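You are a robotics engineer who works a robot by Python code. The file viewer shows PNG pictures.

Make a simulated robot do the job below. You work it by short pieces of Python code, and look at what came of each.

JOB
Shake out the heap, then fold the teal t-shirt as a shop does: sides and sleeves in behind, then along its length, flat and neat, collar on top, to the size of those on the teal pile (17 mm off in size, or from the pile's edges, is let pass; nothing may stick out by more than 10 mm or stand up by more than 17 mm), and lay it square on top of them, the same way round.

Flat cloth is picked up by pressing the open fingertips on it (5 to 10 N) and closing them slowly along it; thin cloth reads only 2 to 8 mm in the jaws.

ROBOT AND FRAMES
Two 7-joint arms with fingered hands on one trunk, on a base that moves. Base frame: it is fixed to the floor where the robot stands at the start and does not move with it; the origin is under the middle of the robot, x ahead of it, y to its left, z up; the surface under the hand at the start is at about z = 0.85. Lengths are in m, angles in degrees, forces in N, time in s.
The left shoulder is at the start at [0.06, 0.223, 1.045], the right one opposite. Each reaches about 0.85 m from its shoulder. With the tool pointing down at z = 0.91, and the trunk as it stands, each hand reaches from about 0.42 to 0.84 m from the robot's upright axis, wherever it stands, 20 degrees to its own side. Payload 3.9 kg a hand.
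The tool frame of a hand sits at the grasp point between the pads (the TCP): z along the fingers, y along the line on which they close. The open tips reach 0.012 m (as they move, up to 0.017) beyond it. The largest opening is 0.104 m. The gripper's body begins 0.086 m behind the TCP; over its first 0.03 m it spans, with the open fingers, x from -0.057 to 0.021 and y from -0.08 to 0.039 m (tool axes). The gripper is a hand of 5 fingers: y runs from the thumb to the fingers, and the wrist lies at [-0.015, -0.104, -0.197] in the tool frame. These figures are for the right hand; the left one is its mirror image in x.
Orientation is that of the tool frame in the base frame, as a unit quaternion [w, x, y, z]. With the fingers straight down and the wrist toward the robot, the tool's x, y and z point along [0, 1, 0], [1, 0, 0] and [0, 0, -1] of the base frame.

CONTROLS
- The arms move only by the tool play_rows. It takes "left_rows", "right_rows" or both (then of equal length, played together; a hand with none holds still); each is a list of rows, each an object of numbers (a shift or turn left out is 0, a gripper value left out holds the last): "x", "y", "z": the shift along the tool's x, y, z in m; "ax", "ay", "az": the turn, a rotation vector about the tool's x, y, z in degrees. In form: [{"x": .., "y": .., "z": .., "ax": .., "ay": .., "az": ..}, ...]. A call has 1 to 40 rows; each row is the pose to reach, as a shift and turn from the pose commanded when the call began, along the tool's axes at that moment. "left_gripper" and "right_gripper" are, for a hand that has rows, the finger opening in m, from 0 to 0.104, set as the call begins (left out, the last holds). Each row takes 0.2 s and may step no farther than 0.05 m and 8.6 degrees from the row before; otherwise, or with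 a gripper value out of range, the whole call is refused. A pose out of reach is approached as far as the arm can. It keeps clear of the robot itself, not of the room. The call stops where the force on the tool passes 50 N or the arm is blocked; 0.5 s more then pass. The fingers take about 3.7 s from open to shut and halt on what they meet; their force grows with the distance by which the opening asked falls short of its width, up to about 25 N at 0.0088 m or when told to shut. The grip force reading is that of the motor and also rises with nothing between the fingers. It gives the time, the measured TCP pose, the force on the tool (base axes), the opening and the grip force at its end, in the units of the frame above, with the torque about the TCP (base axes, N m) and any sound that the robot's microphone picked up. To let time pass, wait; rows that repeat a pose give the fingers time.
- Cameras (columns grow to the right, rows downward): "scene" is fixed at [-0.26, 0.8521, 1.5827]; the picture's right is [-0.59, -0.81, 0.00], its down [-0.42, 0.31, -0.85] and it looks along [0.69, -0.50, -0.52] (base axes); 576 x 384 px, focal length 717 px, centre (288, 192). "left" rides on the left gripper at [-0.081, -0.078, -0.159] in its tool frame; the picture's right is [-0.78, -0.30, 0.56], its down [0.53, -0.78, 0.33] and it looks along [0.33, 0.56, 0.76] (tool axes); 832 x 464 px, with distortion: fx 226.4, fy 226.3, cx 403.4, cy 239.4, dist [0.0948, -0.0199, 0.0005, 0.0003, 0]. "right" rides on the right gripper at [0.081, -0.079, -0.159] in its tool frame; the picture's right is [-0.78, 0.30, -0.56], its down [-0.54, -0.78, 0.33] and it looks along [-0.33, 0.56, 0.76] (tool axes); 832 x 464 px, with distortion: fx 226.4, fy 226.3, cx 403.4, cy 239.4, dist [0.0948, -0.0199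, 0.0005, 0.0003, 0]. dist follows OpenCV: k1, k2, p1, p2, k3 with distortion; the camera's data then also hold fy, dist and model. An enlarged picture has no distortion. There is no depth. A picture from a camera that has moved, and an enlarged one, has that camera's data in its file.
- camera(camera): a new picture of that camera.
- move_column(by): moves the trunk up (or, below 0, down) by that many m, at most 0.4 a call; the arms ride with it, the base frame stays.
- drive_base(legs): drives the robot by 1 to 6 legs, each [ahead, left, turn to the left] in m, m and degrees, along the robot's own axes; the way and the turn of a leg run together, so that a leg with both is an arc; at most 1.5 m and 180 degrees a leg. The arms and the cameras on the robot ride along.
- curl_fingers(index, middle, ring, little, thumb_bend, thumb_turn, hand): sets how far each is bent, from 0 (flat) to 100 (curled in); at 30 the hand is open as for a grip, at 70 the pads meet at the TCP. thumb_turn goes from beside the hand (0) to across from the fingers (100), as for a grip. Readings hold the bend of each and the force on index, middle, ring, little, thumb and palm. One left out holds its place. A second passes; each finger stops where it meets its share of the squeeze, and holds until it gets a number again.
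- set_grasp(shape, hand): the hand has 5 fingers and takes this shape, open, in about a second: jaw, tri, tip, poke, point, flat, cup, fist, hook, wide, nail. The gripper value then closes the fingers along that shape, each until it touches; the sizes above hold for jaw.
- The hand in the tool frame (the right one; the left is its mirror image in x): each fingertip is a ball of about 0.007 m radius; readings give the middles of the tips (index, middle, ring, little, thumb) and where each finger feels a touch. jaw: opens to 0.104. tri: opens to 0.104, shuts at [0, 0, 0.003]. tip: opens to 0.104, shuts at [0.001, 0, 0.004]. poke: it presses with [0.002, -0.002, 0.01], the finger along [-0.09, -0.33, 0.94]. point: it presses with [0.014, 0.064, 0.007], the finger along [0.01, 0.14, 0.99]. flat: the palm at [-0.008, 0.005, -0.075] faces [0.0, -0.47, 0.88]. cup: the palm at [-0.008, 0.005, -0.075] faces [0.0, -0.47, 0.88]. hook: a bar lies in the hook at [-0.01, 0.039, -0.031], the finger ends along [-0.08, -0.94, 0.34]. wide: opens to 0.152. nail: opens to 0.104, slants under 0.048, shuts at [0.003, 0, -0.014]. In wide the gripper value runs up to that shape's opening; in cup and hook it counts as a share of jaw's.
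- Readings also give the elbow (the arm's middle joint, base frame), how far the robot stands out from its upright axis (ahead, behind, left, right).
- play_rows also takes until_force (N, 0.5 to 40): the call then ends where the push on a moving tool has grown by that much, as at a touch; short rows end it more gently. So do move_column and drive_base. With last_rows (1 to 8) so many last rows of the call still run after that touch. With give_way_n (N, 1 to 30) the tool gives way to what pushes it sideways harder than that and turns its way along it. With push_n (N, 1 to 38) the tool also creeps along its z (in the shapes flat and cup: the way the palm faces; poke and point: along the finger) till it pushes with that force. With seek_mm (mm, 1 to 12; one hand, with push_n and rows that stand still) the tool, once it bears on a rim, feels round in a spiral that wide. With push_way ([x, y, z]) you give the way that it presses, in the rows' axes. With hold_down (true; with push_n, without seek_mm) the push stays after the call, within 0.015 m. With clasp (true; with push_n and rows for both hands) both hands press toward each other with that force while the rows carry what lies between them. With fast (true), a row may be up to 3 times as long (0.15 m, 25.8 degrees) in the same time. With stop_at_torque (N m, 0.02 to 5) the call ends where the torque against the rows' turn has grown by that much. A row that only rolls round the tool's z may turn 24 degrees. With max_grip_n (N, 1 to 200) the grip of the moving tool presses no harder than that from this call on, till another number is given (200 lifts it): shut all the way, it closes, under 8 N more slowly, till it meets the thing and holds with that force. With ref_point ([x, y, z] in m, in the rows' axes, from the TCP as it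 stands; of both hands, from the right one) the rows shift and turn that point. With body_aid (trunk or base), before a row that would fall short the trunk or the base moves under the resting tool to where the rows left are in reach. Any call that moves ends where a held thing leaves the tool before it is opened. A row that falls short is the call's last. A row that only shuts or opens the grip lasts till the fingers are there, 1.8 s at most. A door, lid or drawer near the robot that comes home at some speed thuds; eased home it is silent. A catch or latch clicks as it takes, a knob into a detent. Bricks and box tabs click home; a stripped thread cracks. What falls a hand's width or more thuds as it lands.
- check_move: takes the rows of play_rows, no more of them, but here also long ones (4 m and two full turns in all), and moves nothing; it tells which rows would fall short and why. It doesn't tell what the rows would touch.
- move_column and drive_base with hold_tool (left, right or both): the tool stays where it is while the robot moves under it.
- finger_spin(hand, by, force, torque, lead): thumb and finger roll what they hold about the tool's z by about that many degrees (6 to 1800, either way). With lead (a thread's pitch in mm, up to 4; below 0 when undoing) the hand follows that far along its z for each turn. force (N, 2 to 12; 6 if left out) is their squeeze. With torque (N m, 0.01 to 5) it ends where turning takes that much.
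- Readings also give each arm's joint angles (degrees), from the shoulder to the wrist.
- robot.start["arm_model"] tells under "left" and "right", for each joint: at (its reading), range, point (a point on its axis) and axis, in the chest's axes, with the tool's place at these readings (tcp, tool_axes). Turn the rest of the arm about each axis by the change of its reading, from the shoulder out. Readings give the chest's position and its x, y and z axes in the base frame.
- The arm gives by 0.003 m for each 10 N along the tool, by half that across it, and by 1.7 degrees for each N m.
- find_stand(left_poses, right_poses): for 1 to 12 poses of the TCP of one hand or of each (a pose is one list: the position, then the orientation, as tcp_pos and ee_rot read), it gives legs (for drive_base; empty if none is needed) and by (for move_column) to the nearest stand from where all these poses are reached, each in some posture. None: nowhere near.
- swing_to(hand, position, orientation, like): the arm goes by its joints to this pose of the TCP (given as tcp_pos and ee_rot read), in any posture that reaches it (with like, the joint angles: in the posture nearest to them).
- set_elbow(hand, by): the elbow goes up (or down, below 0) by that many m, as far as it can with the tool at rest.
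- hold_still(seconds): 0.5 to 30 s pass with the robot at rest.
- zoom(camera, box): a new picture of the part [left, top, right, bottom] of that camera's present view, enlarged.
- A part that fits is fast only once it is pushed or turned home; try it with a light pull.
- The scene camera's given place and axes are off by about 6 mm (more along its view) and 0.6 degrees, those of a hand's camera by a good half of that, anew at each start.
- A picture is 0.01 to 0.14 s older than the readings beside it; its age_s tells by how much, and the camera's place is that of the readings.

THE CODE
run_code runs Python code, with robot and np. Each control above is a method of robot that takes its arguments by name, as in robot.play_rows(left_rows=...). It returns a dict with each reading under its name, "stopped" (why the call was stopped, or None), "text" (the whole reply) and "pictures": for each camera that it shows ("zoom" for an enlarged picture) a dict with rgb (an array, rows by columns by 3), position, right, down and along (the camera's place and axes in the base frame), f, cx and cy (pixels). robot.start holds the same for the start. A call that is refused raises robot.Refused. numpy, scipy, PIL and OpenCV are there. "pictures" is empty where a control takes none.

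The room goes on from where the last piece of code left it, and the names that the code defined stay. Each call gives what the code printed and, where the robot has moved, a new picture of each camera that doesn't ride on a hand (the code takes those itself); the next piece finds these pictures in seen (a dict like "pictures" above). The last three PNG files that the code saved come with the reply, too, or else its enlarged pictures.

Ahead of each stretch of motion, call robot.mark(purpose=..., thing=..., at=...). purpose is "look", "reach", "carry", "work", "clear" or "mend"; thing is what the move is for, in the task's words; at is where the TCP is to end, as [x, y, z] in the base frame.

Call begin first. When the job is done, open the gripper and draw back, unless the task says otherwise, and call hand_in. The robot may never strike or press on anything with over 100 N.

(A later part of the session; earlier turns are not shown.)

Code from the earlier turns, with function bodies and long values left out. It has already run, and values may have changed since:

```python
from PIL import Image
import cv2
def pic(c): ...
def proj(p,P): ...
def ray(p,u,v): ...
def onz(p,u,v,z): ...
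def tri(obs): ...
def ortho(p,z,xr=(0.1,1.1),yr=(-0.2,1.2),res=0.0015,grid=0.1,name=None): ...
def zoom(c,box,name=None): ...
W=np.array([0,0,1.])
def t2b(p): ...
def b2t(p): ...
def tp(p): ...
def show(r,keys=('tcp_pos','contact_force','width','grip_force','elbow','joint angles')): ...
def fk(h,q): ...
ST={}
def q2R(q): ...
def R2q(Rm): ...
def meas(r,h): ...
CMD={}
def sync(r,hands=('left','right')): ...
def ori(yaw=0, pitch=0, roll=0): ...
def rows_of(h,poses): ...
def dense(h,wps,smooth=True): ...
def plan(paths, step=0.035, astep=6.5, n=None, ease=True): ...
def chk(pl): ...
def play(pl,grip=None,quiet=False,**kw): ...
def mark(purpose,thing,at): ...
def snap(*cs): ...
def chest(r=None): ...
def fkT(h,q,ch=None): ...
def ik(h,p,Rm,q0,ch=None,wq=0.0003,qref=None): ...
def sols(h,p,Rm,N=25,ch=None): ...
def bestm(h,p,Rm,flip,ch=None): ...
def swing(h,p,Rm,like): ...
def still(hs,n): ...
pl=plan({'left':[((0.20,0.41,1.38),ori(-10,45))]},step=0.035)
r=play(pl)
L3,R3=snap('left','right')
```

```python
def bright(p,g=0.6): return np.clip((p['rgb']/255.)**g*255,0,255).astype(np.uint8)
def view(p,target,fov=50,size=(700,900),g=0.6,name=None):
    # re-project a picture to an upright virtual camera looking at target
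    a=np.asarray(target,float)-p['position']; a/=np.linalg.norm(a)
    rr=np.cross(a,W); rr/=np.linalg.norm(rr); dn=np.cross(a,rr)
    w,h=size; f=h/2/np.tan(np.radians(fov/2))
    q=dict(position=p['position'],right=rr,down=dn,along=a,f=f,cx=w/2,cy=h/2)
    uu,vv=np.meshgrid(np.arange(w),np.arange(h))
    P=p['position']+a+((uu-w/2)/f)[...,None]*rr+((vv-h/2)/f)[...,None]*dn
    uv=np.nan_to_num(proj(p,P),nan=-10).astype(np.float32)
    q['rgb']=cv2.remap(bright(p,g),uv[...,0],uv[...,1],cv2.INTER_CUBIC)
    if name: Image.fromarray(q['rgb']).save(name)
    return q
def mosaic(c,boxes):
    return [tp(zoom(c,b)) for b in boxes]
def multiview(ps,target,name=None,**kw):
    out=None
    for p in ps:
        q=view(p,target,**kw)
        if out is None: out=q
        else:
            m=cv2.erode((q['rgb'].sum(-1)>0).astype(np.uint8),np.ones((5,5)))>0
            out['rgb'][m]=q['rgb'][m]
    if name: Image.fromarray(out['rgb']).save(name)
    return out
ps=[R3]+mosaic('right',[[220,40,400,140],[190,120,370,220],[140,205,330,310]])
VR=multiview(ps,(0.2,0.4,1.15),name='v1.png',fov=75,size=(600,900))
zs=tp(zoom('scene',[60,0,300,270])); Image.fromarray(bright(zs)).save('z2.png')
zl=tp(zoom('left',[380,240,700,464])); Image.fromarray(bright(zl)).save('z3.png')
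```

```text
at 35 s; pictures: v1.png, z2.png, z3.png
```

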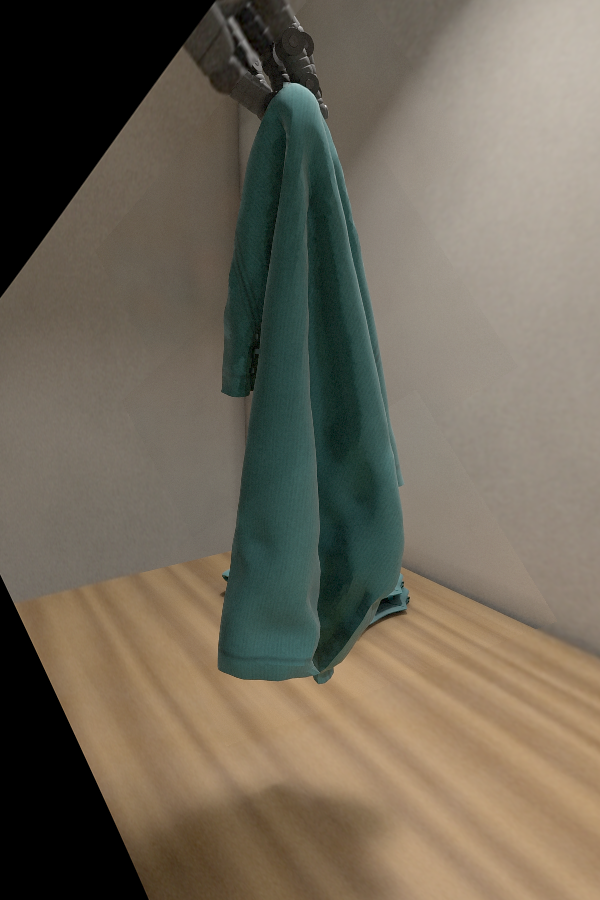

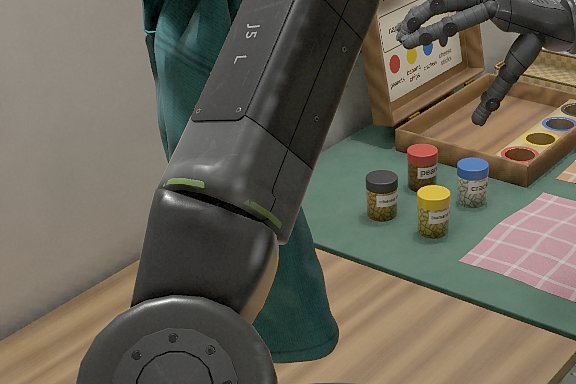

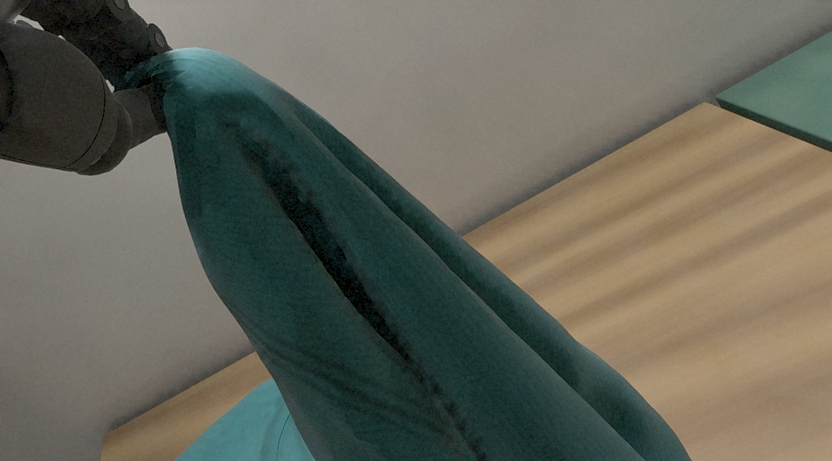

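```python
print('hem near corner',tri([(VR,218,670),(zs,335,350)]))
for z in [0.96,0.975]:
    print(z,[onz(VR,*uv,z).round(3) for uv in [(218,670),(255,680),(315,677),(325,683),(345,655),(365,622),(400,595)]])
    print('  scene',[onz(zs,*uv,z).round(3) for uv in [(339,335),(330,355),(275,362)]])
print('shoulder A',tri([(VR,230,262),(zl,258,355)]))
print('top',tri([(VR,292,82),(zl,205,48)]))
ortho(R3,0.851,xr=(-0.05,0.6),yr=(0.1,0.8),res=0.001,name='o1.png')
z3=tp(zoom('right',[145,235,305,310])); Image.fromarray(bright(z3)).save('z2.png')
z4=tp(zoom('right',[235,85,335,175])); Image.fromarray(bright(z4,0.5)).save('z3.png')
```

```text
hem near corner (array([0.1018, 0.3553, 1.0252]), [0.0032995256797959923, 0.0032995256797960244])
0.96 [array([0.152, 0.45 , 0.96 ]), array([0.17, 0.42, 0.96]), array([0.212, 0.395, 0.96 ]), array([0.213, 0.384, 0.96 ]), array([0.252, 0.406, 0.96 ]), array([0.305, 0.439, 0.96 ]), array([0.374, 0.461, 0.96 ])]
  scene [array([0.166, 0.262, 0.96 ]), array([0.153, 0.296, 0.96 ]), array([0.192, 0.337, 0.96 ])]
0.975 [array([0.141, 0.429, 0.975]), array([0.158, 0.401, 0.975]), array([0.198, 0.377, 0.975]), array([0.199, 0.366, 0.975]), array([0.236, 0.387, 0.975]), array([0.286, 0.419, 0.975]), array([0.351, 0.439, 0.975])]
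  scene [array([0.153, 0.279, 0.975]), array([0.14 , 0.312, 0.975]), array([0.179, 0.352, 0.975])]
shoulder A (array([0.1644, 0.4297, 1.2854]), [0.0032047747727097743, 0.0032047747727097903])
top (array([0.1792, 0.3795, 1.3854]), [0.0002722428182894807, 0.0002722428182893356])
at 35 s; pictures: o1.png, z2.png, z3.png
```

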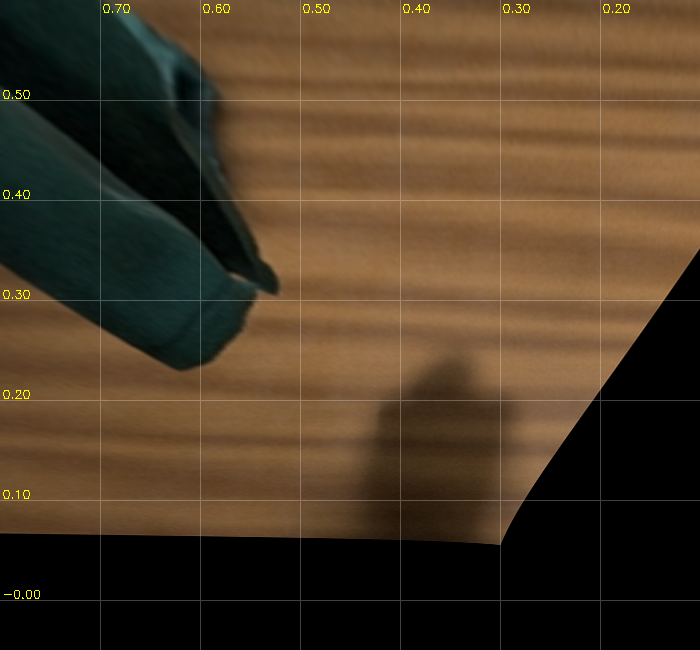

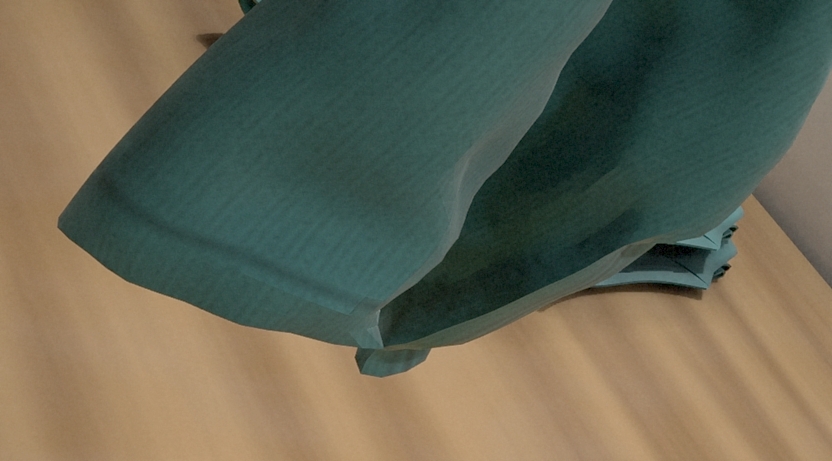

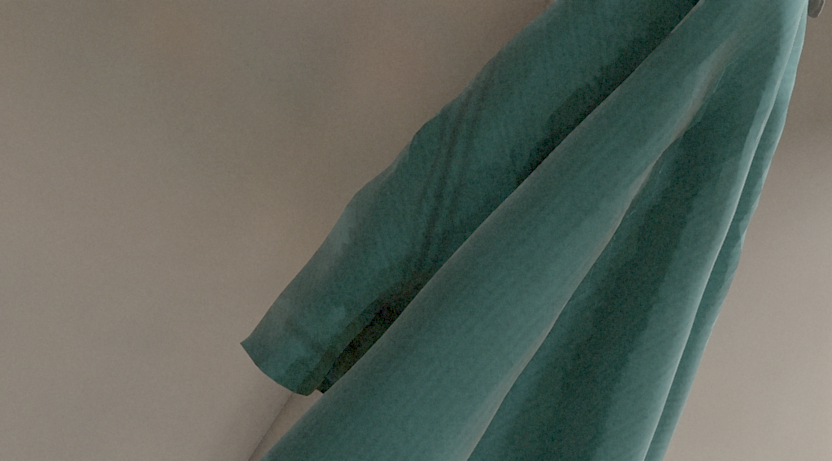

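```python
pl=plan({'left':[((0.18,0.28,1.35),ori(22,40))],'right':[((0.12,-0.04,1.10),ori(25,15))]})
print(len(pl['left']),chk(pl))
s=sols('right',(0.12,-0.04,1.10),ori(25,15),N=20)
def track(h,poses,q0=None,ch=None,wq=0.0002):
    q=np.array(q0 if q0 is not None else ST['r'][h+'_joint angles'],float); out=[]
    for p,Rm in poses:
        q,e,a=ik(h,p,Rm,q,ch,wq=wq); out.append((q,e,a))
    return out
for q,e,a in track('right',pl['right'])[::3]: print(q.round(0),round(e,4))
for q,e,a in track('left',pl['left'])[::3]: print(q.round(0),round(e,4))
```

```text
9 every row is in reach
left fingertips at the last pose, as now bent (base frame): [[0.519, 0.412, 1.345], [0.507, 0.424, 1.344], [0.491, 0.433, 1.345], [0.476, 0.44, 1.357], [0.506, 0.409, 1.337]]
right fingertips at the last pose, as now bent (base frame): [[0.6, 0.135, 1.113], [0.613, 0.124, 1.112], [0.625, 0.112, 1.116], [0.63, 0.096, 1.134], [0.525, 0.05, 1.083]]
[-12. 110.  16. 104. 117. -34. -11.] elbow [-0.3  -0.2   1.28] margin 37.0
[-12. 111.  14. 104. -61.  33. 168.] elbow [-0.3  -0.2   1.28] margin 4.0
[ 43.  62.  -5. 104.  78. -80.  -4.] elbow [-0.23 -0.18  1.07] margin 35.0
[ 44.  66. -10. 104.  81. -75.  -3.] elbow [-0.25 -0.19  1.08] margin 40.0
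[ 45.  67. -11. 104.  82. -74.  -3.] elbow [-0.25 -0.19  1.09] margin 40.0
[ 49.  72. -20. 104.  86. -68.  -2.] elbow [-0.26 -0.2   1.11] margin 40.0
[ 96.  82. -78. 104.  96. -54.  -2.] elbow [-0.29 -0.21  1.18] margin 40.0
[ 102.  -16.   84.  104.  -50. -112. -101.] elbow [-0.04  0.18  1.23] margin 3.0
[107. -17.  89. 104. 126. 108.  76.] elbow [-0.04  0.18  1.25] margin 6.0
[108. -17.  90. 104. 125. 108.  76.] elbow [-0.04  0.18  1.26] margin 6.0
[149.   2. 137. 104.  89.  61.  62.] elbow [-0.16  0.08  1.44] margin 10.0
[-13. 140.  -4. 114.  85.  40.  38.] 0.0
[-10. 144. -12. 111.  74.  34.  52.] 0.0
[-11. 144. -15. 107.  49.  25.  78.] 0.0
[106.  26. -56.  96.  38. -82.  51.] 0.0
[111.  14. -63.  91.  30. -96.  61.] 0.0
[ 115.   -2.  -68.   77.   25. -107.   69.] 0.0
at 35 s; pictures: scene
```

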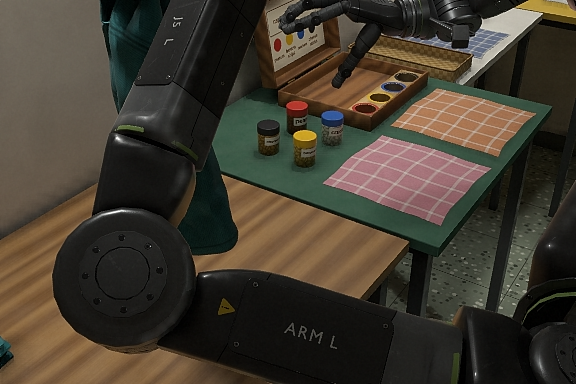

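```python
mark('reach','hem of the teal t-shirt',(0.12,-0.02,1.08))
r=swing('right',(0.12,-0.02,1.08),ori(20,15),[72,55,-50,105,65,-80,30])
mark('work','teal t-shirt',(0.19,0.29,1.34))
pl=plan({'left':[((0.19,0.29,1.36),ori(20,42))]},step=0.035)
r=play(pl)
p,Rm=CMD['left']
sh=[(p+np.array([0,0,dz]),Rm) for dz in (0.04,-0.05,0.04,-0.05,0.02,-0.02,-0.02)]
r=play({'left':sh},fast=True)
L3,R3=snap('left','right')
```

```text
like [ 58.  78. -37. 110.  81. -59.  11.] 0.0 0.0
t 38.4 stopped None base [-0.0295, 0.2667, 20.7] [-0.373  0.334]
  left tcpT [0.2025 0.4102 1.3754] F [-1.5 -0.2 -1.4] w 0.0 g 25.3 elbT [-0.07  0.69  1.25] [105.6, 27.0, -55.5, 96.6, 39.3, -79.6, 49.5]
  right tcpT [ 0.1205 -0.0201  1.0799] F [ 0.8 -0.2 -0.5] w 0.1038 g 0.0 elbT [-0.27 -0.21  1.14] [56.4, 77.3, -35.1, 110.1, 81.1, -59.8, 10.2]
t 40.3 stopped None base [-0.0295, 0.2667, 20.7] [-0.373  0.334]
  left tcpT [0.1927 0.2908 1.3561] F [-0.4 -0.1 -1.3] w 0.0 g 25.4 elbT [-0.06  0.51  1.32] [118.1, -5.0, -72.9, 70.3, 26.7, -106.1, 71.0]
  right tcpT [ 0.1205 -0.0195  1.0799] F [ 0.3 -0.4 -0.1] w 0.1038 g 0.1 elbT [-0.27 -0.2   1.14] [56.6, 77.0, -35.1, 110.3, 80.9, -60.1, 10.5]
t 42.2 stopped None base [-0.0295, 0.2667, 20.7] [-0.373  0.334]
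  left tcpT [0.1925 0.2899 1.3358] F [-0.5 -0.  -1.2] w 0.0 g 25.0 elbT [-0.09  0.52  1.36] [126.9, -2.5, -89.2, 73.5, 43.7, -100.2, 83.2]
  right tcpT [ 0.1201 -0.0199  1.0802] F [ 0.5 -0.3 -0.3] w 0.1038 g 0.0 elbT [-0.27 -0.21  1.14] [56.5, 77.2, -35.1, 110.3, 80.9, -60.0, 10.4]
at 43 s; pictures: scene, left.png, right.png
```

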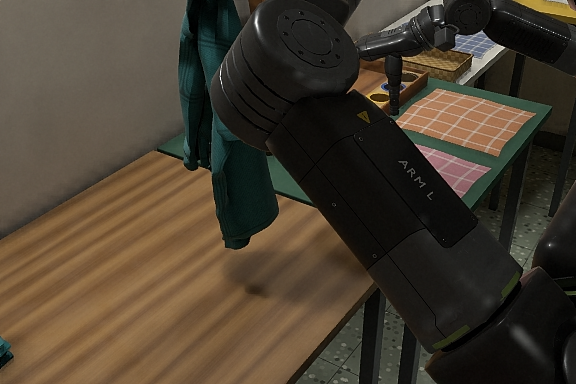

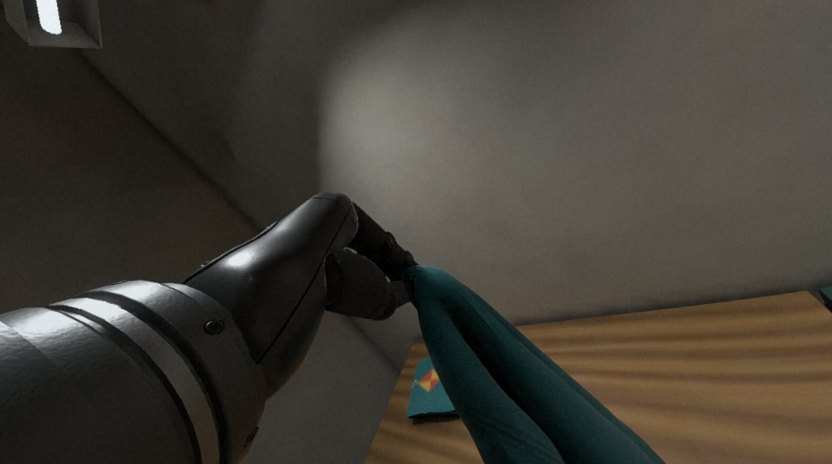

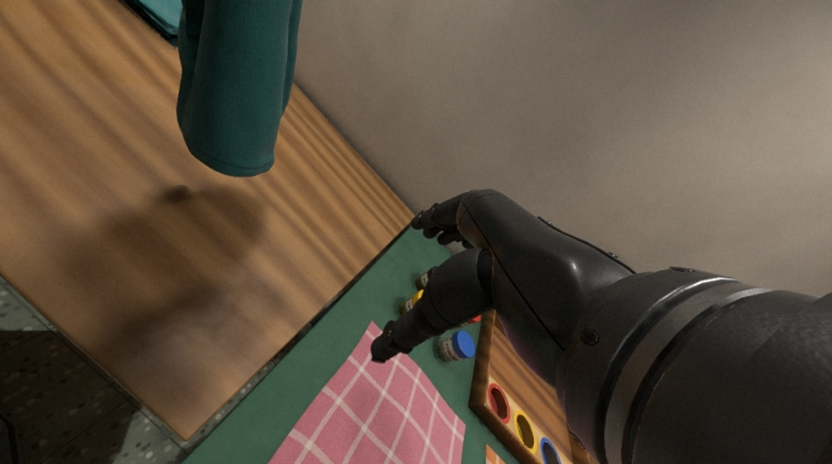

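```python
sa=tp(zoom('scene',[140,0,320,130])); Image.fromarray(bright(sa)).save('z1.png')
sb=tp(zoom('scene',[140,125,320,255])); Image.fromarray(bright(sb)).save('z2.png')
ra=tp(zoom('right',[120,0,360,190])); Image.fromarray(bright(ra)).save('z3.png')
```

```text
at 44 s; pictures: z1.png, z2.png, z3.png
```

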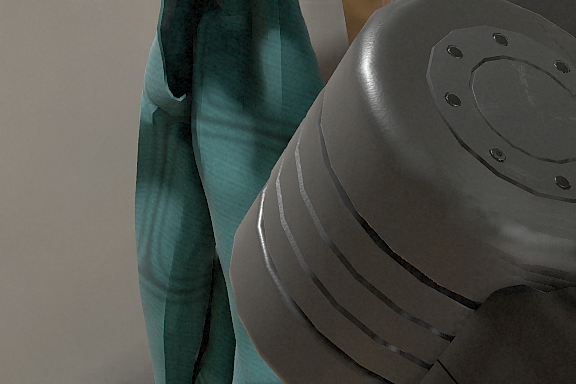

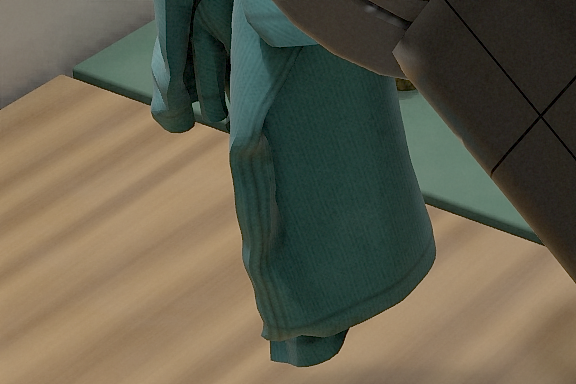

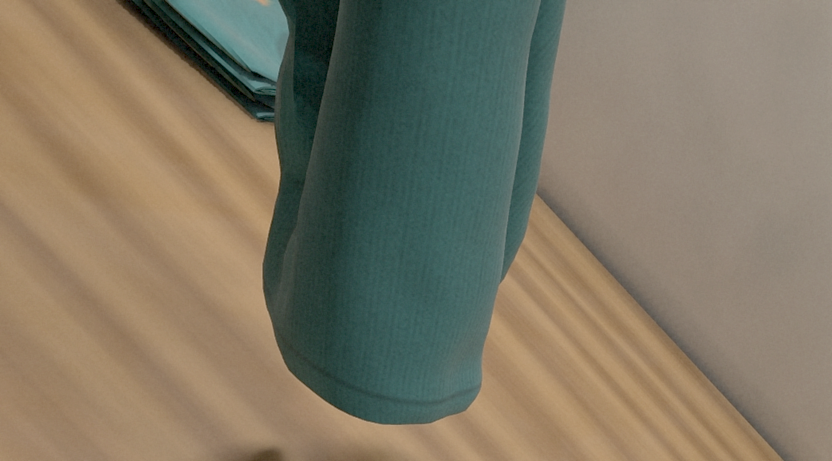

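```python
S3=tp(pic('scene'))
print('shadow',onz(R3,178,193,0.851),onz(S3,256,289,0.851))
def onu(p,u,v,U_):
    d=ray(p,u,v); return p['position']+d*(U_-p['position'][0])/d[0]
for nm,p,uv in [('cornerB',sb,(272,360)),('cornerA',sb,(264,337)),('cuffB',sb,(175,131)),('cuffA',sb,(262,42)),('pleat',sb,(437,255)),('neck low',sa,(180,108))]:
    print(nm,[onu(p,*uv,U_).round(3) for U_ in (0.13,0.17,0.21,0.25)])
print(tri([(sb,425,285),(ra,400,424)]))
```

```text
shadow [0.1589 0.2597 0.851 ] [0.1501 0.2436 0.851 ]
cornerB [array([0.13 , 0.341, 1.001]), array([0.17 , 0.292, 0.955]), array([0.21 , 0.243, 0.91 ]), array([0.25 , 0.195, 0.864])]
cornerA [array([0.13 , 0.345, 1.017]), array([0.17 , 0.297, 0.973]), array([0.21 , 0.249, 0.928]), array([0.25 , 0.201, 0.884])]
cuffB [array([0.13 , 0.395, 1.15 ]), array([0.17 , 0.35 , 1.116]), array([0.21 , 0.306, 1.082]), array([0.25 , 0.261, 1.048])]
cuffA [array([0.13 , 0.335, 1.165]), array([0.17 , 0.286, 1.132]), array([0.21 , 0.237, 1.1  ]), array([0.25 , 0.188, 1.067])]
pleat [array([0.13 , 0.202, 0.984]), array([0.17 , 0.143, 0.937]), array([0.21 , 0.083, 0.89 ]), array([0.25 , 0.024, 0.843])]
neck low [array([0.13 , 0.374, 1.311]), array([0.17 , 0.328, 1.29 ]), array([0.21 , 0.282, 1.268]), array([0.25 , 0.236, 1.247])]
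(array([0.1574, 0.187 , 0.9565]), [0.011549353697152794, 0.011549353697152783])
at 44 s; pictures: none, as the robot has not moved
```

```python
mark('work','teal t-shirt',(0.19,0.68,0.92))
pl=plan({'left':[((0.19,0.25,1.31),ori(-25,35)),((0.19,0.33,1.24),ori(-25,30)),((0.19,0.55,1.04),ori(-25,10)),((0.19,0.68,0.92),ori(-25,0))]},step=0.03)
print(len(pl['left']),chk(pl))
```

```text
29 every row is in reach
left fingertips at the last pose, as now bent (base frame): [[0.378, 0.782, 0.91], [0.378, 0.799, 0.91], [0.377, 0.817, 0.914], [0.38, 0.832, 0.927], [0.365, 0.79, 0.911]]
at 44 s; pictures: scene
```

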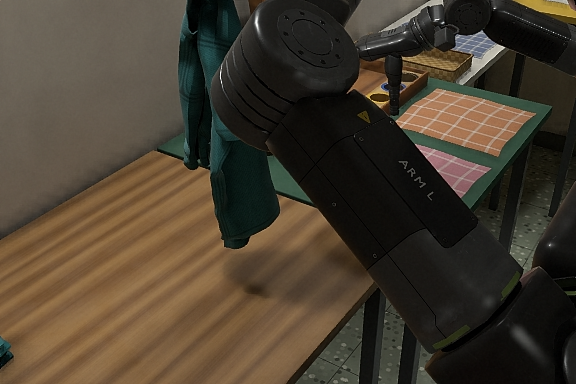

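```python
r=play(pl)
L3,R3=snap('left','right')
ortho(R3,0.855,xr=(-0.05,0.6),yr=(0.0,0.9),res=0.001,name='o1.png');
```

```text
t 50.6 stopped None base [-0.0295, 0.2667, 20.7] [-0.373  0.334]
  left tcpT [0.1896 0.6795 0.9152] F [ 0.1 -0.4  0.2] w 0.0 g 25.0 elbT [-0.18  0.84  1.15] [86.0, 61.7, -91.5, 84.9, 89.2, -45.9, -2.6]
  right tcpT [ 0.12   -0.0191  1.0805] F [ 0.3 -0.2 -0.3] w 0.1038 g 0.1 elbT [-0.27 -0.21  1.14] [56.4, 77.3, -35.1, 110.1, 81.2, -59.8, 10.1]
at 51 s; pictures: scene, left.png, right.png, o1.png
```

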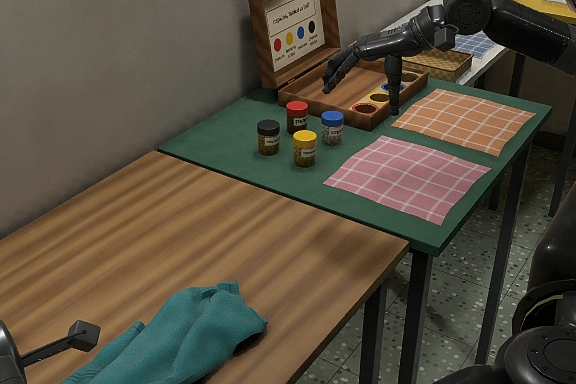

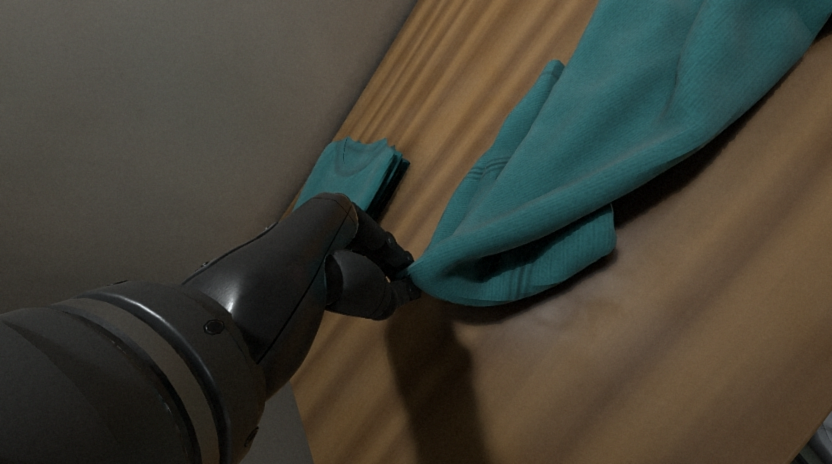

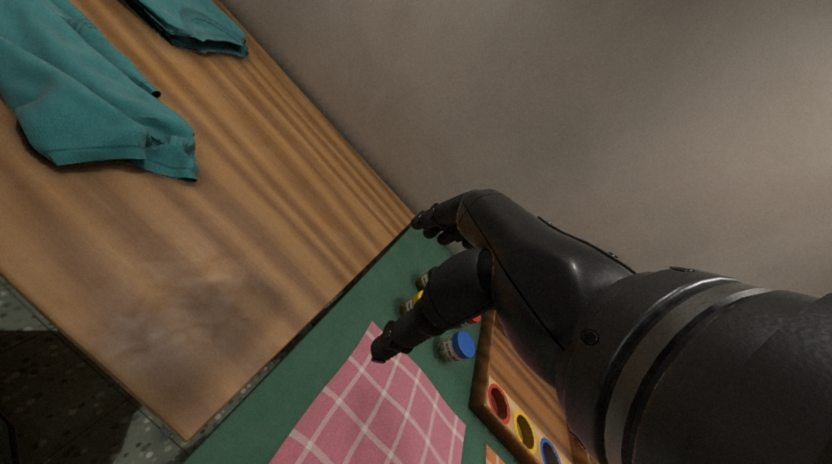

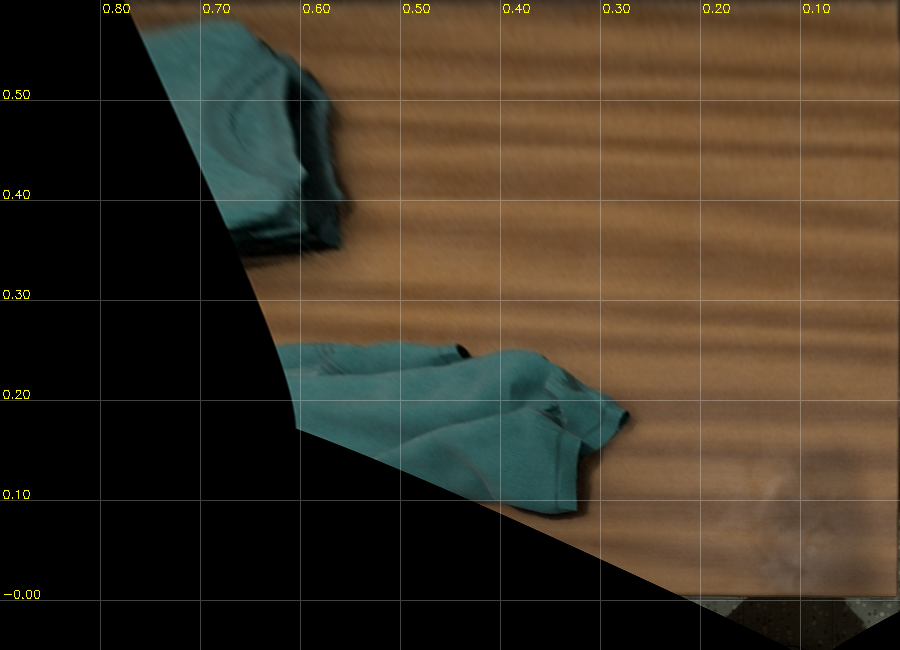

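```python
show(robot.camera(camera='left'))
ra=tp(zoom('right',[90,75,230,195])); Image.fromarray(bright(ra,0.75)).save('z1.png')
sa=tp(zoom('scene',[150,270,280,360])); Image.fromarray(bright(sa,0.75)).save('z2.png')
la=tp(zoom('left',[400,40,680,330])); Image.fromarray(bright(la,0.75)).save('z3.png')
```

```text
Traceback (most recent call last):
  File "code32", line 2, in <module>
    show(robot.camera(camera='left'))
    ~~~~^^^^^^^^^^^^^^^^^^^^^^^^^^^^^
  File "code7", line 12, in show
    print('t',r['t'],'stopped',r['stopped'],'base',r['robot x, y, heading'],b2t(list(r['robot x, y, heading'][:2])+[0])[:2].round(3))
              ~^^^^^
KeyError: 't'
at 51 s; pictures: none, as the robot has not moved
```

```python
show(ST['r'])
ra=tp(zoom('right',[90,75,230,195])); Image.fromarray(bright(ra,0.75)).save('z1.png')
sa=tp(zoom('scene',[150,270,280,360])); Image.fromarray(bright(sa,0.75)).save('z2.png')
la=tp(zoom('left',[400,40,680,330])); Image.fromarray(bright(la,0.75)).save('z3.png')
```

```text
t 50.6 stopped None base [-0.0295, 0.2667, 20.7] [-0.373  0.334]
  left tcpT [0.1896 0.6795 0.9152] F [ 0.1 -0.4  0.2] w 0.0 g 25.0 elbT [-0.18  0.84  1.15] [86.0, 61.7, -91.5, 84.9, 89.2, -45.9, -2.6]
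  right tcpT [ 0.12   -0.0191  1.0805] F [ 0.3 -0.2 -0.3] w 0.1038 g 0.1 elbT [-0.27 -0.21  1.14] [56.4, 77.3, -35.1, 110.1, 81.2, -59.8, 10.1]
at 51 s; pictures: z1.png, z2.png, z3.png
```

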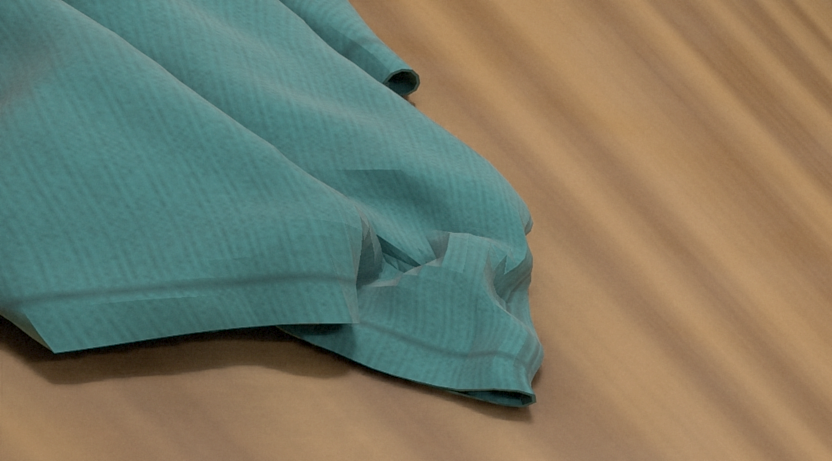

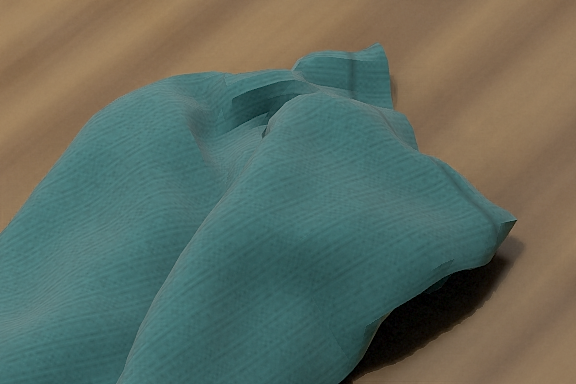

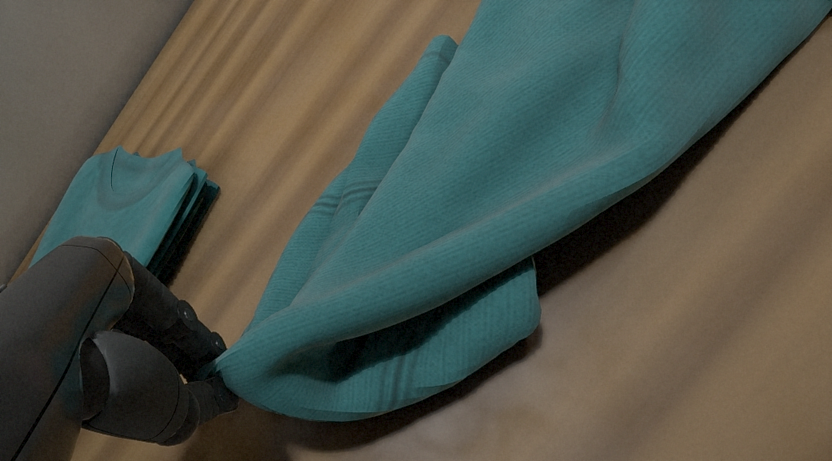

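```python
lb=tp(zoom('left',[490,170,650,320])); Image.fromarray(bright(lb,0.7)).save('z1.png')
lc=tp(zoom('left',[480,40,620,170]))
def bp(p,g=0.7): q=dict(p); q['rgb']=bright(p,g); return q
ortho(bp(la),0.855,xr=(0.05,0.33),yr=(0.38,0.74),res=0.0005,grid=0.02,name='o1.png')
sc=tp(zoom('scene',[60,300,200,384])); Image.fromarray(bright(sc,0.7)).save('z2.png')
print('cuffB',tri([(la,445,37),(ra,402,70)]))
print('hem tip',tri([(sa,380,44),(ra,534,395)]))
print('hem near',tri([(sa,516,221),(ra,55,351)]))
```

```text
cuffB (array([0.2361, 0.4238, 0.869 ]), [0.004363985882562966, 0.004363985882563097])
hem tip (array([0.1777, 0.2609, 0.8706]), [0.002968304695259164, 0.002968304695259101])
hem near (array([0.083 , 0.311 , 0.8679]), [0.0036191701871423738, 0.003619170187142478])
at 51 s; pictures: z1.png, o1.png, z2.png
```

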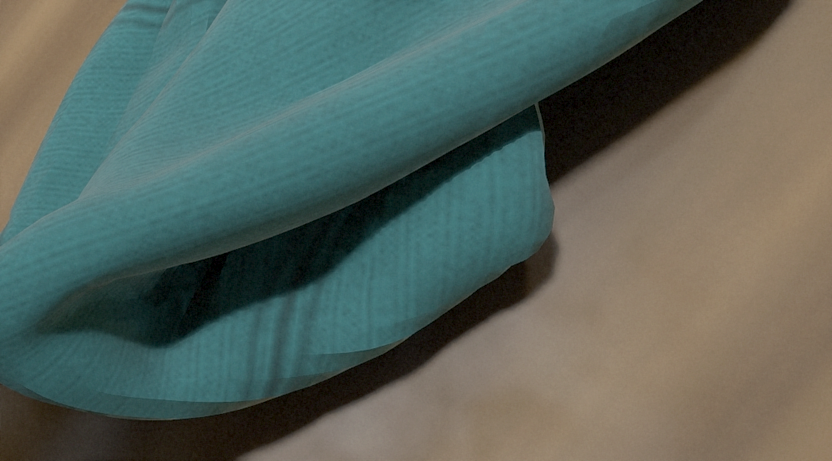

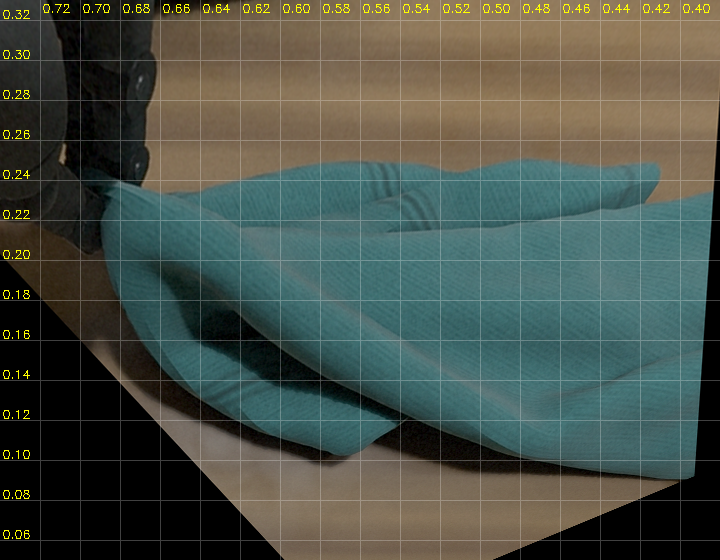

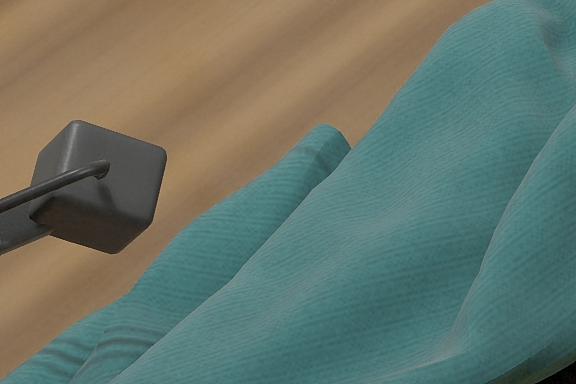

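```python
mark('reach','hem corner of the teal t-shirt',(0.18,0.265,0.97))
pl=plan({'left':[((0.135,0.685,0.895),ori(-25,0)),((0.125,0.685,0.88),ori(-25,0))],'right':[((0.165,0.19,1.0),ori(-10,3)),((0.18,0.255,0.965),ori(-20,0))]},step=0.035)
print(len(pl['left']),chk(pl))
```

```text
11 every row is in reach
left fingertips at the last pose, as now bent (base frame): [[0.315, 0.763, 0.871], [0.315, 0.78, 0.871], [0.313, 0.797, 0.875], [0.317, 0.813, 0.888], [0.302, 0.771, 0.872]]
right fingertips at the last pose, as now bent (base frame): [[0.574, 0.395, 0.963], [0.575, 0.378, 0.962], [0.575, 0.361, 0.966], [0.573, 0.346, 0.985], [0.457, 0.387, 0.963]]
at 51 s; pictures: scene
```

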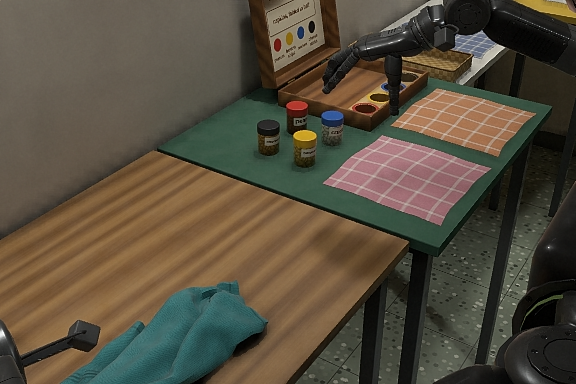

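```python
r=play(pl,grip={'right':0.045})
L3,R3=snap('left','right')
ortho(bp(R3),0.86,xr=(0.0,0.4),yr=(0.18,0.74),res=0.0007,grid=0.05,name='o1.png');
```

```text
t 54.1 stopped None base [-0.0295, 0.2667, 20.7] [-0.373  0.334]
  left tcpT [0.1241 0.6857 0.8758] F [ 0.1 -0.1  0.4] w 0.0 g 24.4 elbT [-0.23  0.86  1.15] [80.8, 71.3, -93.2, 98.4, 82.1, -40.1, 4.0]
  right tcpT [0.1798 0.2554 0.9651] F [ 0.3 -0.3 -0.2] w 0.0447 g 0.1 elbT [-0.06  0.02  1.06] [69.1, 18.6, -60.5, 94.6, 29.4, -105.0, 73.4]
at 54 s; pictures: scene, left.png, right.png, o1.png
```

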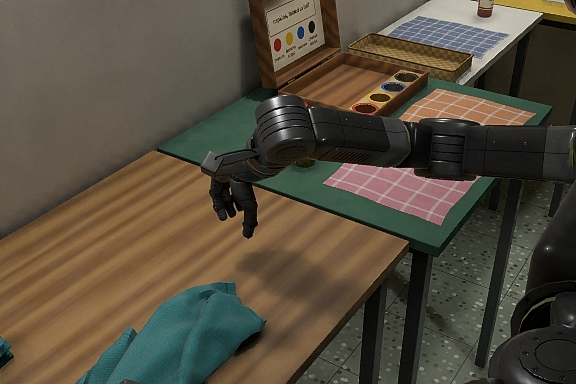

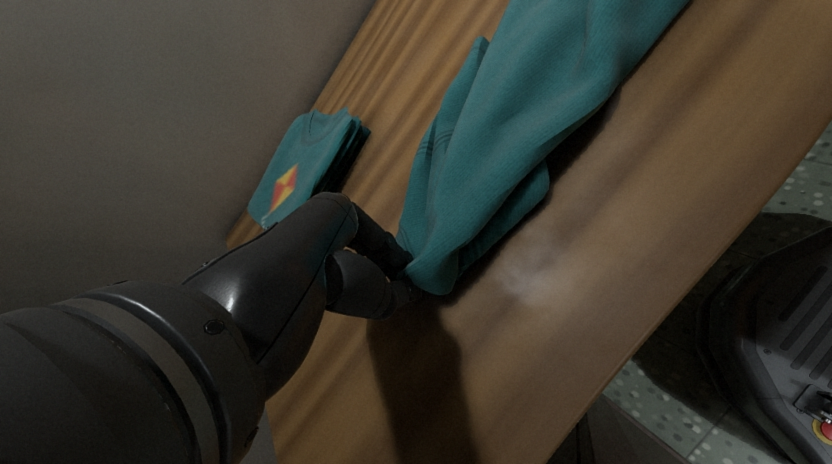

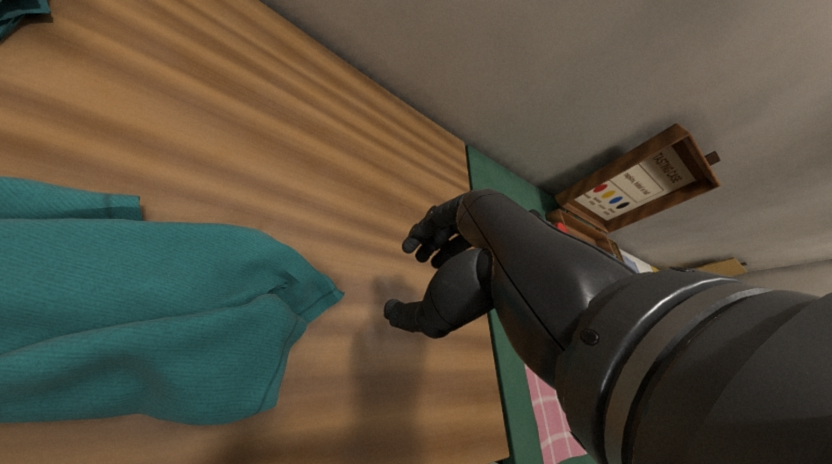

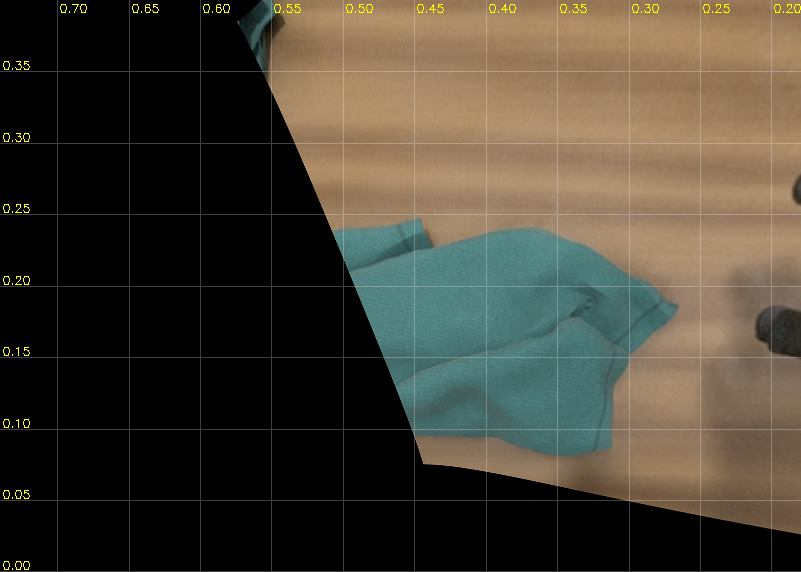

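```python
pl=plan({'left':[((0.125,0.695,0.92),ori(-25,0)),((0.19,0.58,0.98),ori(-50,0)),((0.245,0.465,0.94),ori(-70,0))],'right':[((0.18,0.26,0.95),ori(-20,0)),((0.181,0.27,0.925),ori(-20,0)),((0.182,0.285,0.895),ori(-20,0))]},step=0.03)
print(len(pl['left']),chk(pl))
```

```text
13 every row is in reach
left fingertips at the last pose, as now bent (base frame): [[0.5, 0.6, 0.93], [0.512, 0.612, 0.93], [0.522, 0.626, 0.934], [0.536, 0.634, 0.947], [0.496, 0.615, 0.931]]
right fingertips at the last pose, as now bent (base frame): [[0.536, 0.424, 0.892], [0.537, 0.407, 0.891], [0.538, 0.391, 0.895], [0.54, 0.375, 0.907], [0.478, 0.417, 0.892]]
at 54 s; pictures: scene
```

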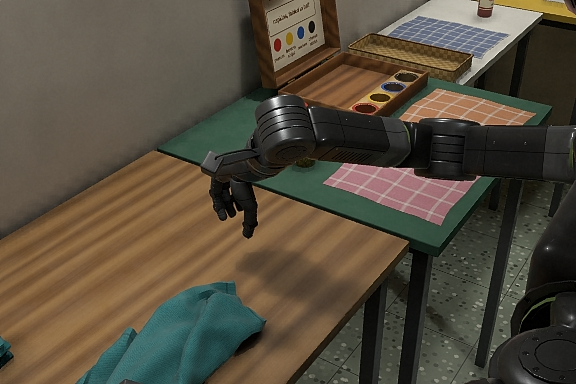

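```python
def cat(*pls):
    return {h:sum([list(p[h]) for p in pls],[]) for h in pls[0]}
mark('reach','sleeve of the teal t-shirt',(0.245,0.465,0.94))
r=play(cat(still(['left','right'],4),pl),grip={'left':0.04})
L3,R3=snap('left','right')
ortho(bp(L3),0.86,xr=(0.05,0.35),yr=(0.22,0.6),res=0.0005,grid=0.02,name='o1.png');
```

```text
t 58.8 stopped None base [-0.0295, 0.2667, 20.7] [-0.373  0.334]
  left tcpT [0.2445 0.465  0.9349] F [ 0.1 -0.   0.2] w 0.0405 g 0.0 elbT [-0.06  0.69  1.14] [85.8, 27.3, -84.0, 55.3, 110.9, -63.2, -49.1]
  right tcpT [0.1821 0.2842 0.8953] F [ 0.  -0.2 -0.1] w 0.0447 g 0.0 elbT [-0.06  0.05  1.03] [64.2, 14.9, -65.7, 89.4, 24.1, -98.5, 77.3]
at 59 s; pictures: scene, left.png, right.png, o1.png
```

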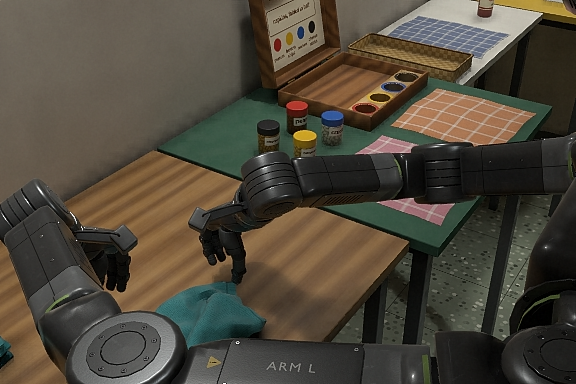

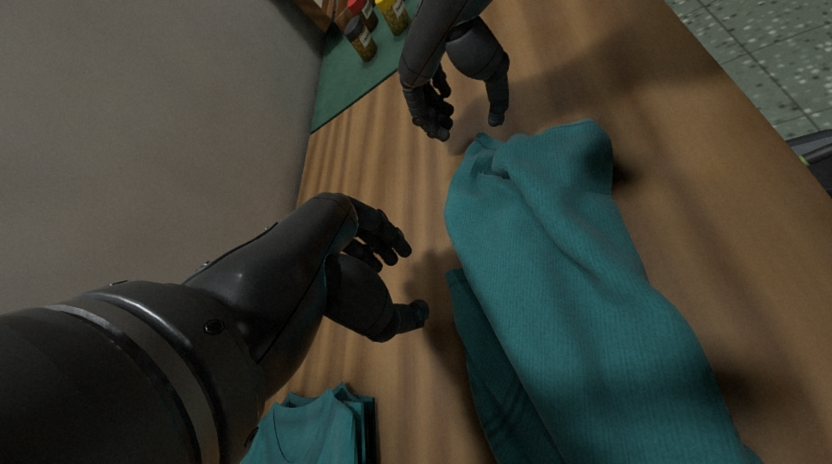

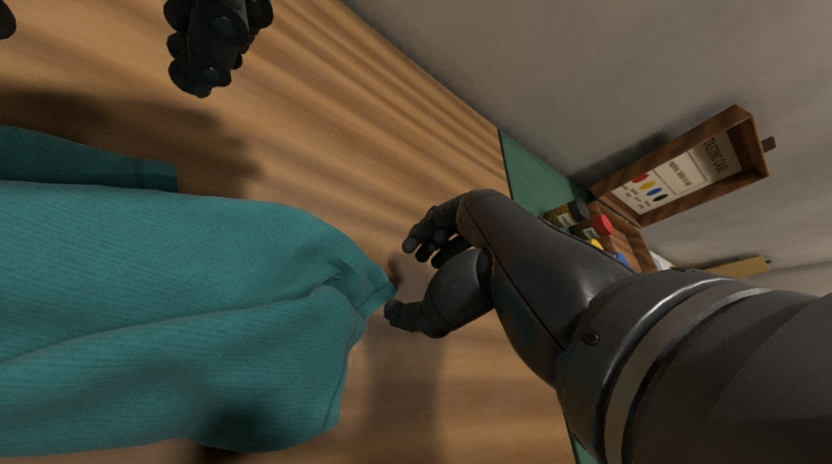

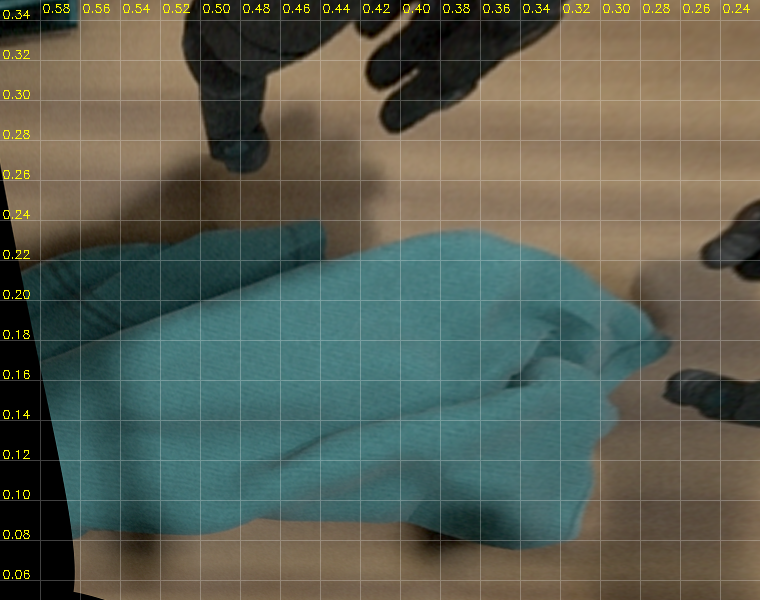

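```python
sync(ST['r'])
mark('reach','sleeve and hem of the teal t-shirt',(0.230,0.456,0.864))
pl=plan({'left':[((0.234,0.456,0.89),ori(-70,0)),((0.230,0.456,0.867),ori(-70,0))],'right':[((0.181,0.288,0.88),ori(-20,0)),((0.180,0.289,0.867),ori(-20,0))]},step=0.02)
r=play(pl)
mark('work','sleeve and hem of the teal t-shirt',(0.230,0.456,0.863))
r=play(still(['left','right'],4),push_n=7)
L3,R3=snap('left','right')
```

```text
t 60.3 stopped None base [-0.0295, 0.2667, 20.7] [-0.373  0.334]
  left tcpT [0.2309 0.4563 0.8677] F [0.  0.  0.5] w 0.0405 g 0.2 elbT [-0.06  0.69  1.11] [79.8, 27.7, -86.1, 58.1, 109.0, -55.7, -49.8]
  right tcpT [0.1798 0.2896 0.8667] F [ 0.6 -0.1  0.2] w 0.0447 g 0.1 elbT [-0.07  0.05  1.01] [61.5, 14.3, -66.8, 87.7, 22.1, -95.7, 78.4]
left off target by [ 0.0005  0.0002 -0.0034]
right off target by [ 0.0003  0.0011 -0.0044]
t 61.3 stopped None base [-0.0295, 0.2667, 20.7] [-0.373  0.334]
  left tcpT [0.2305 0.4562 0.8636] F [-0.   0.4  5.3] w 0.0405 g 0.0 elbT [-0.06  0.69  1.11] [79.3, 27.3, -85.9, 57.4, 108.9, -55.6, -50.3]
  right tcpT [0.1803 0.2901 0.8626] F [ 0.5 -0.4  7.1] w 0.045 g 0.0 elbT [-0.07  0.05  1.01] [61.1, 14.1, -66.8, 86.8, 21.8, -94.8, 78.3]
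at 61 s; pictures: scene, left.png, right.png
```

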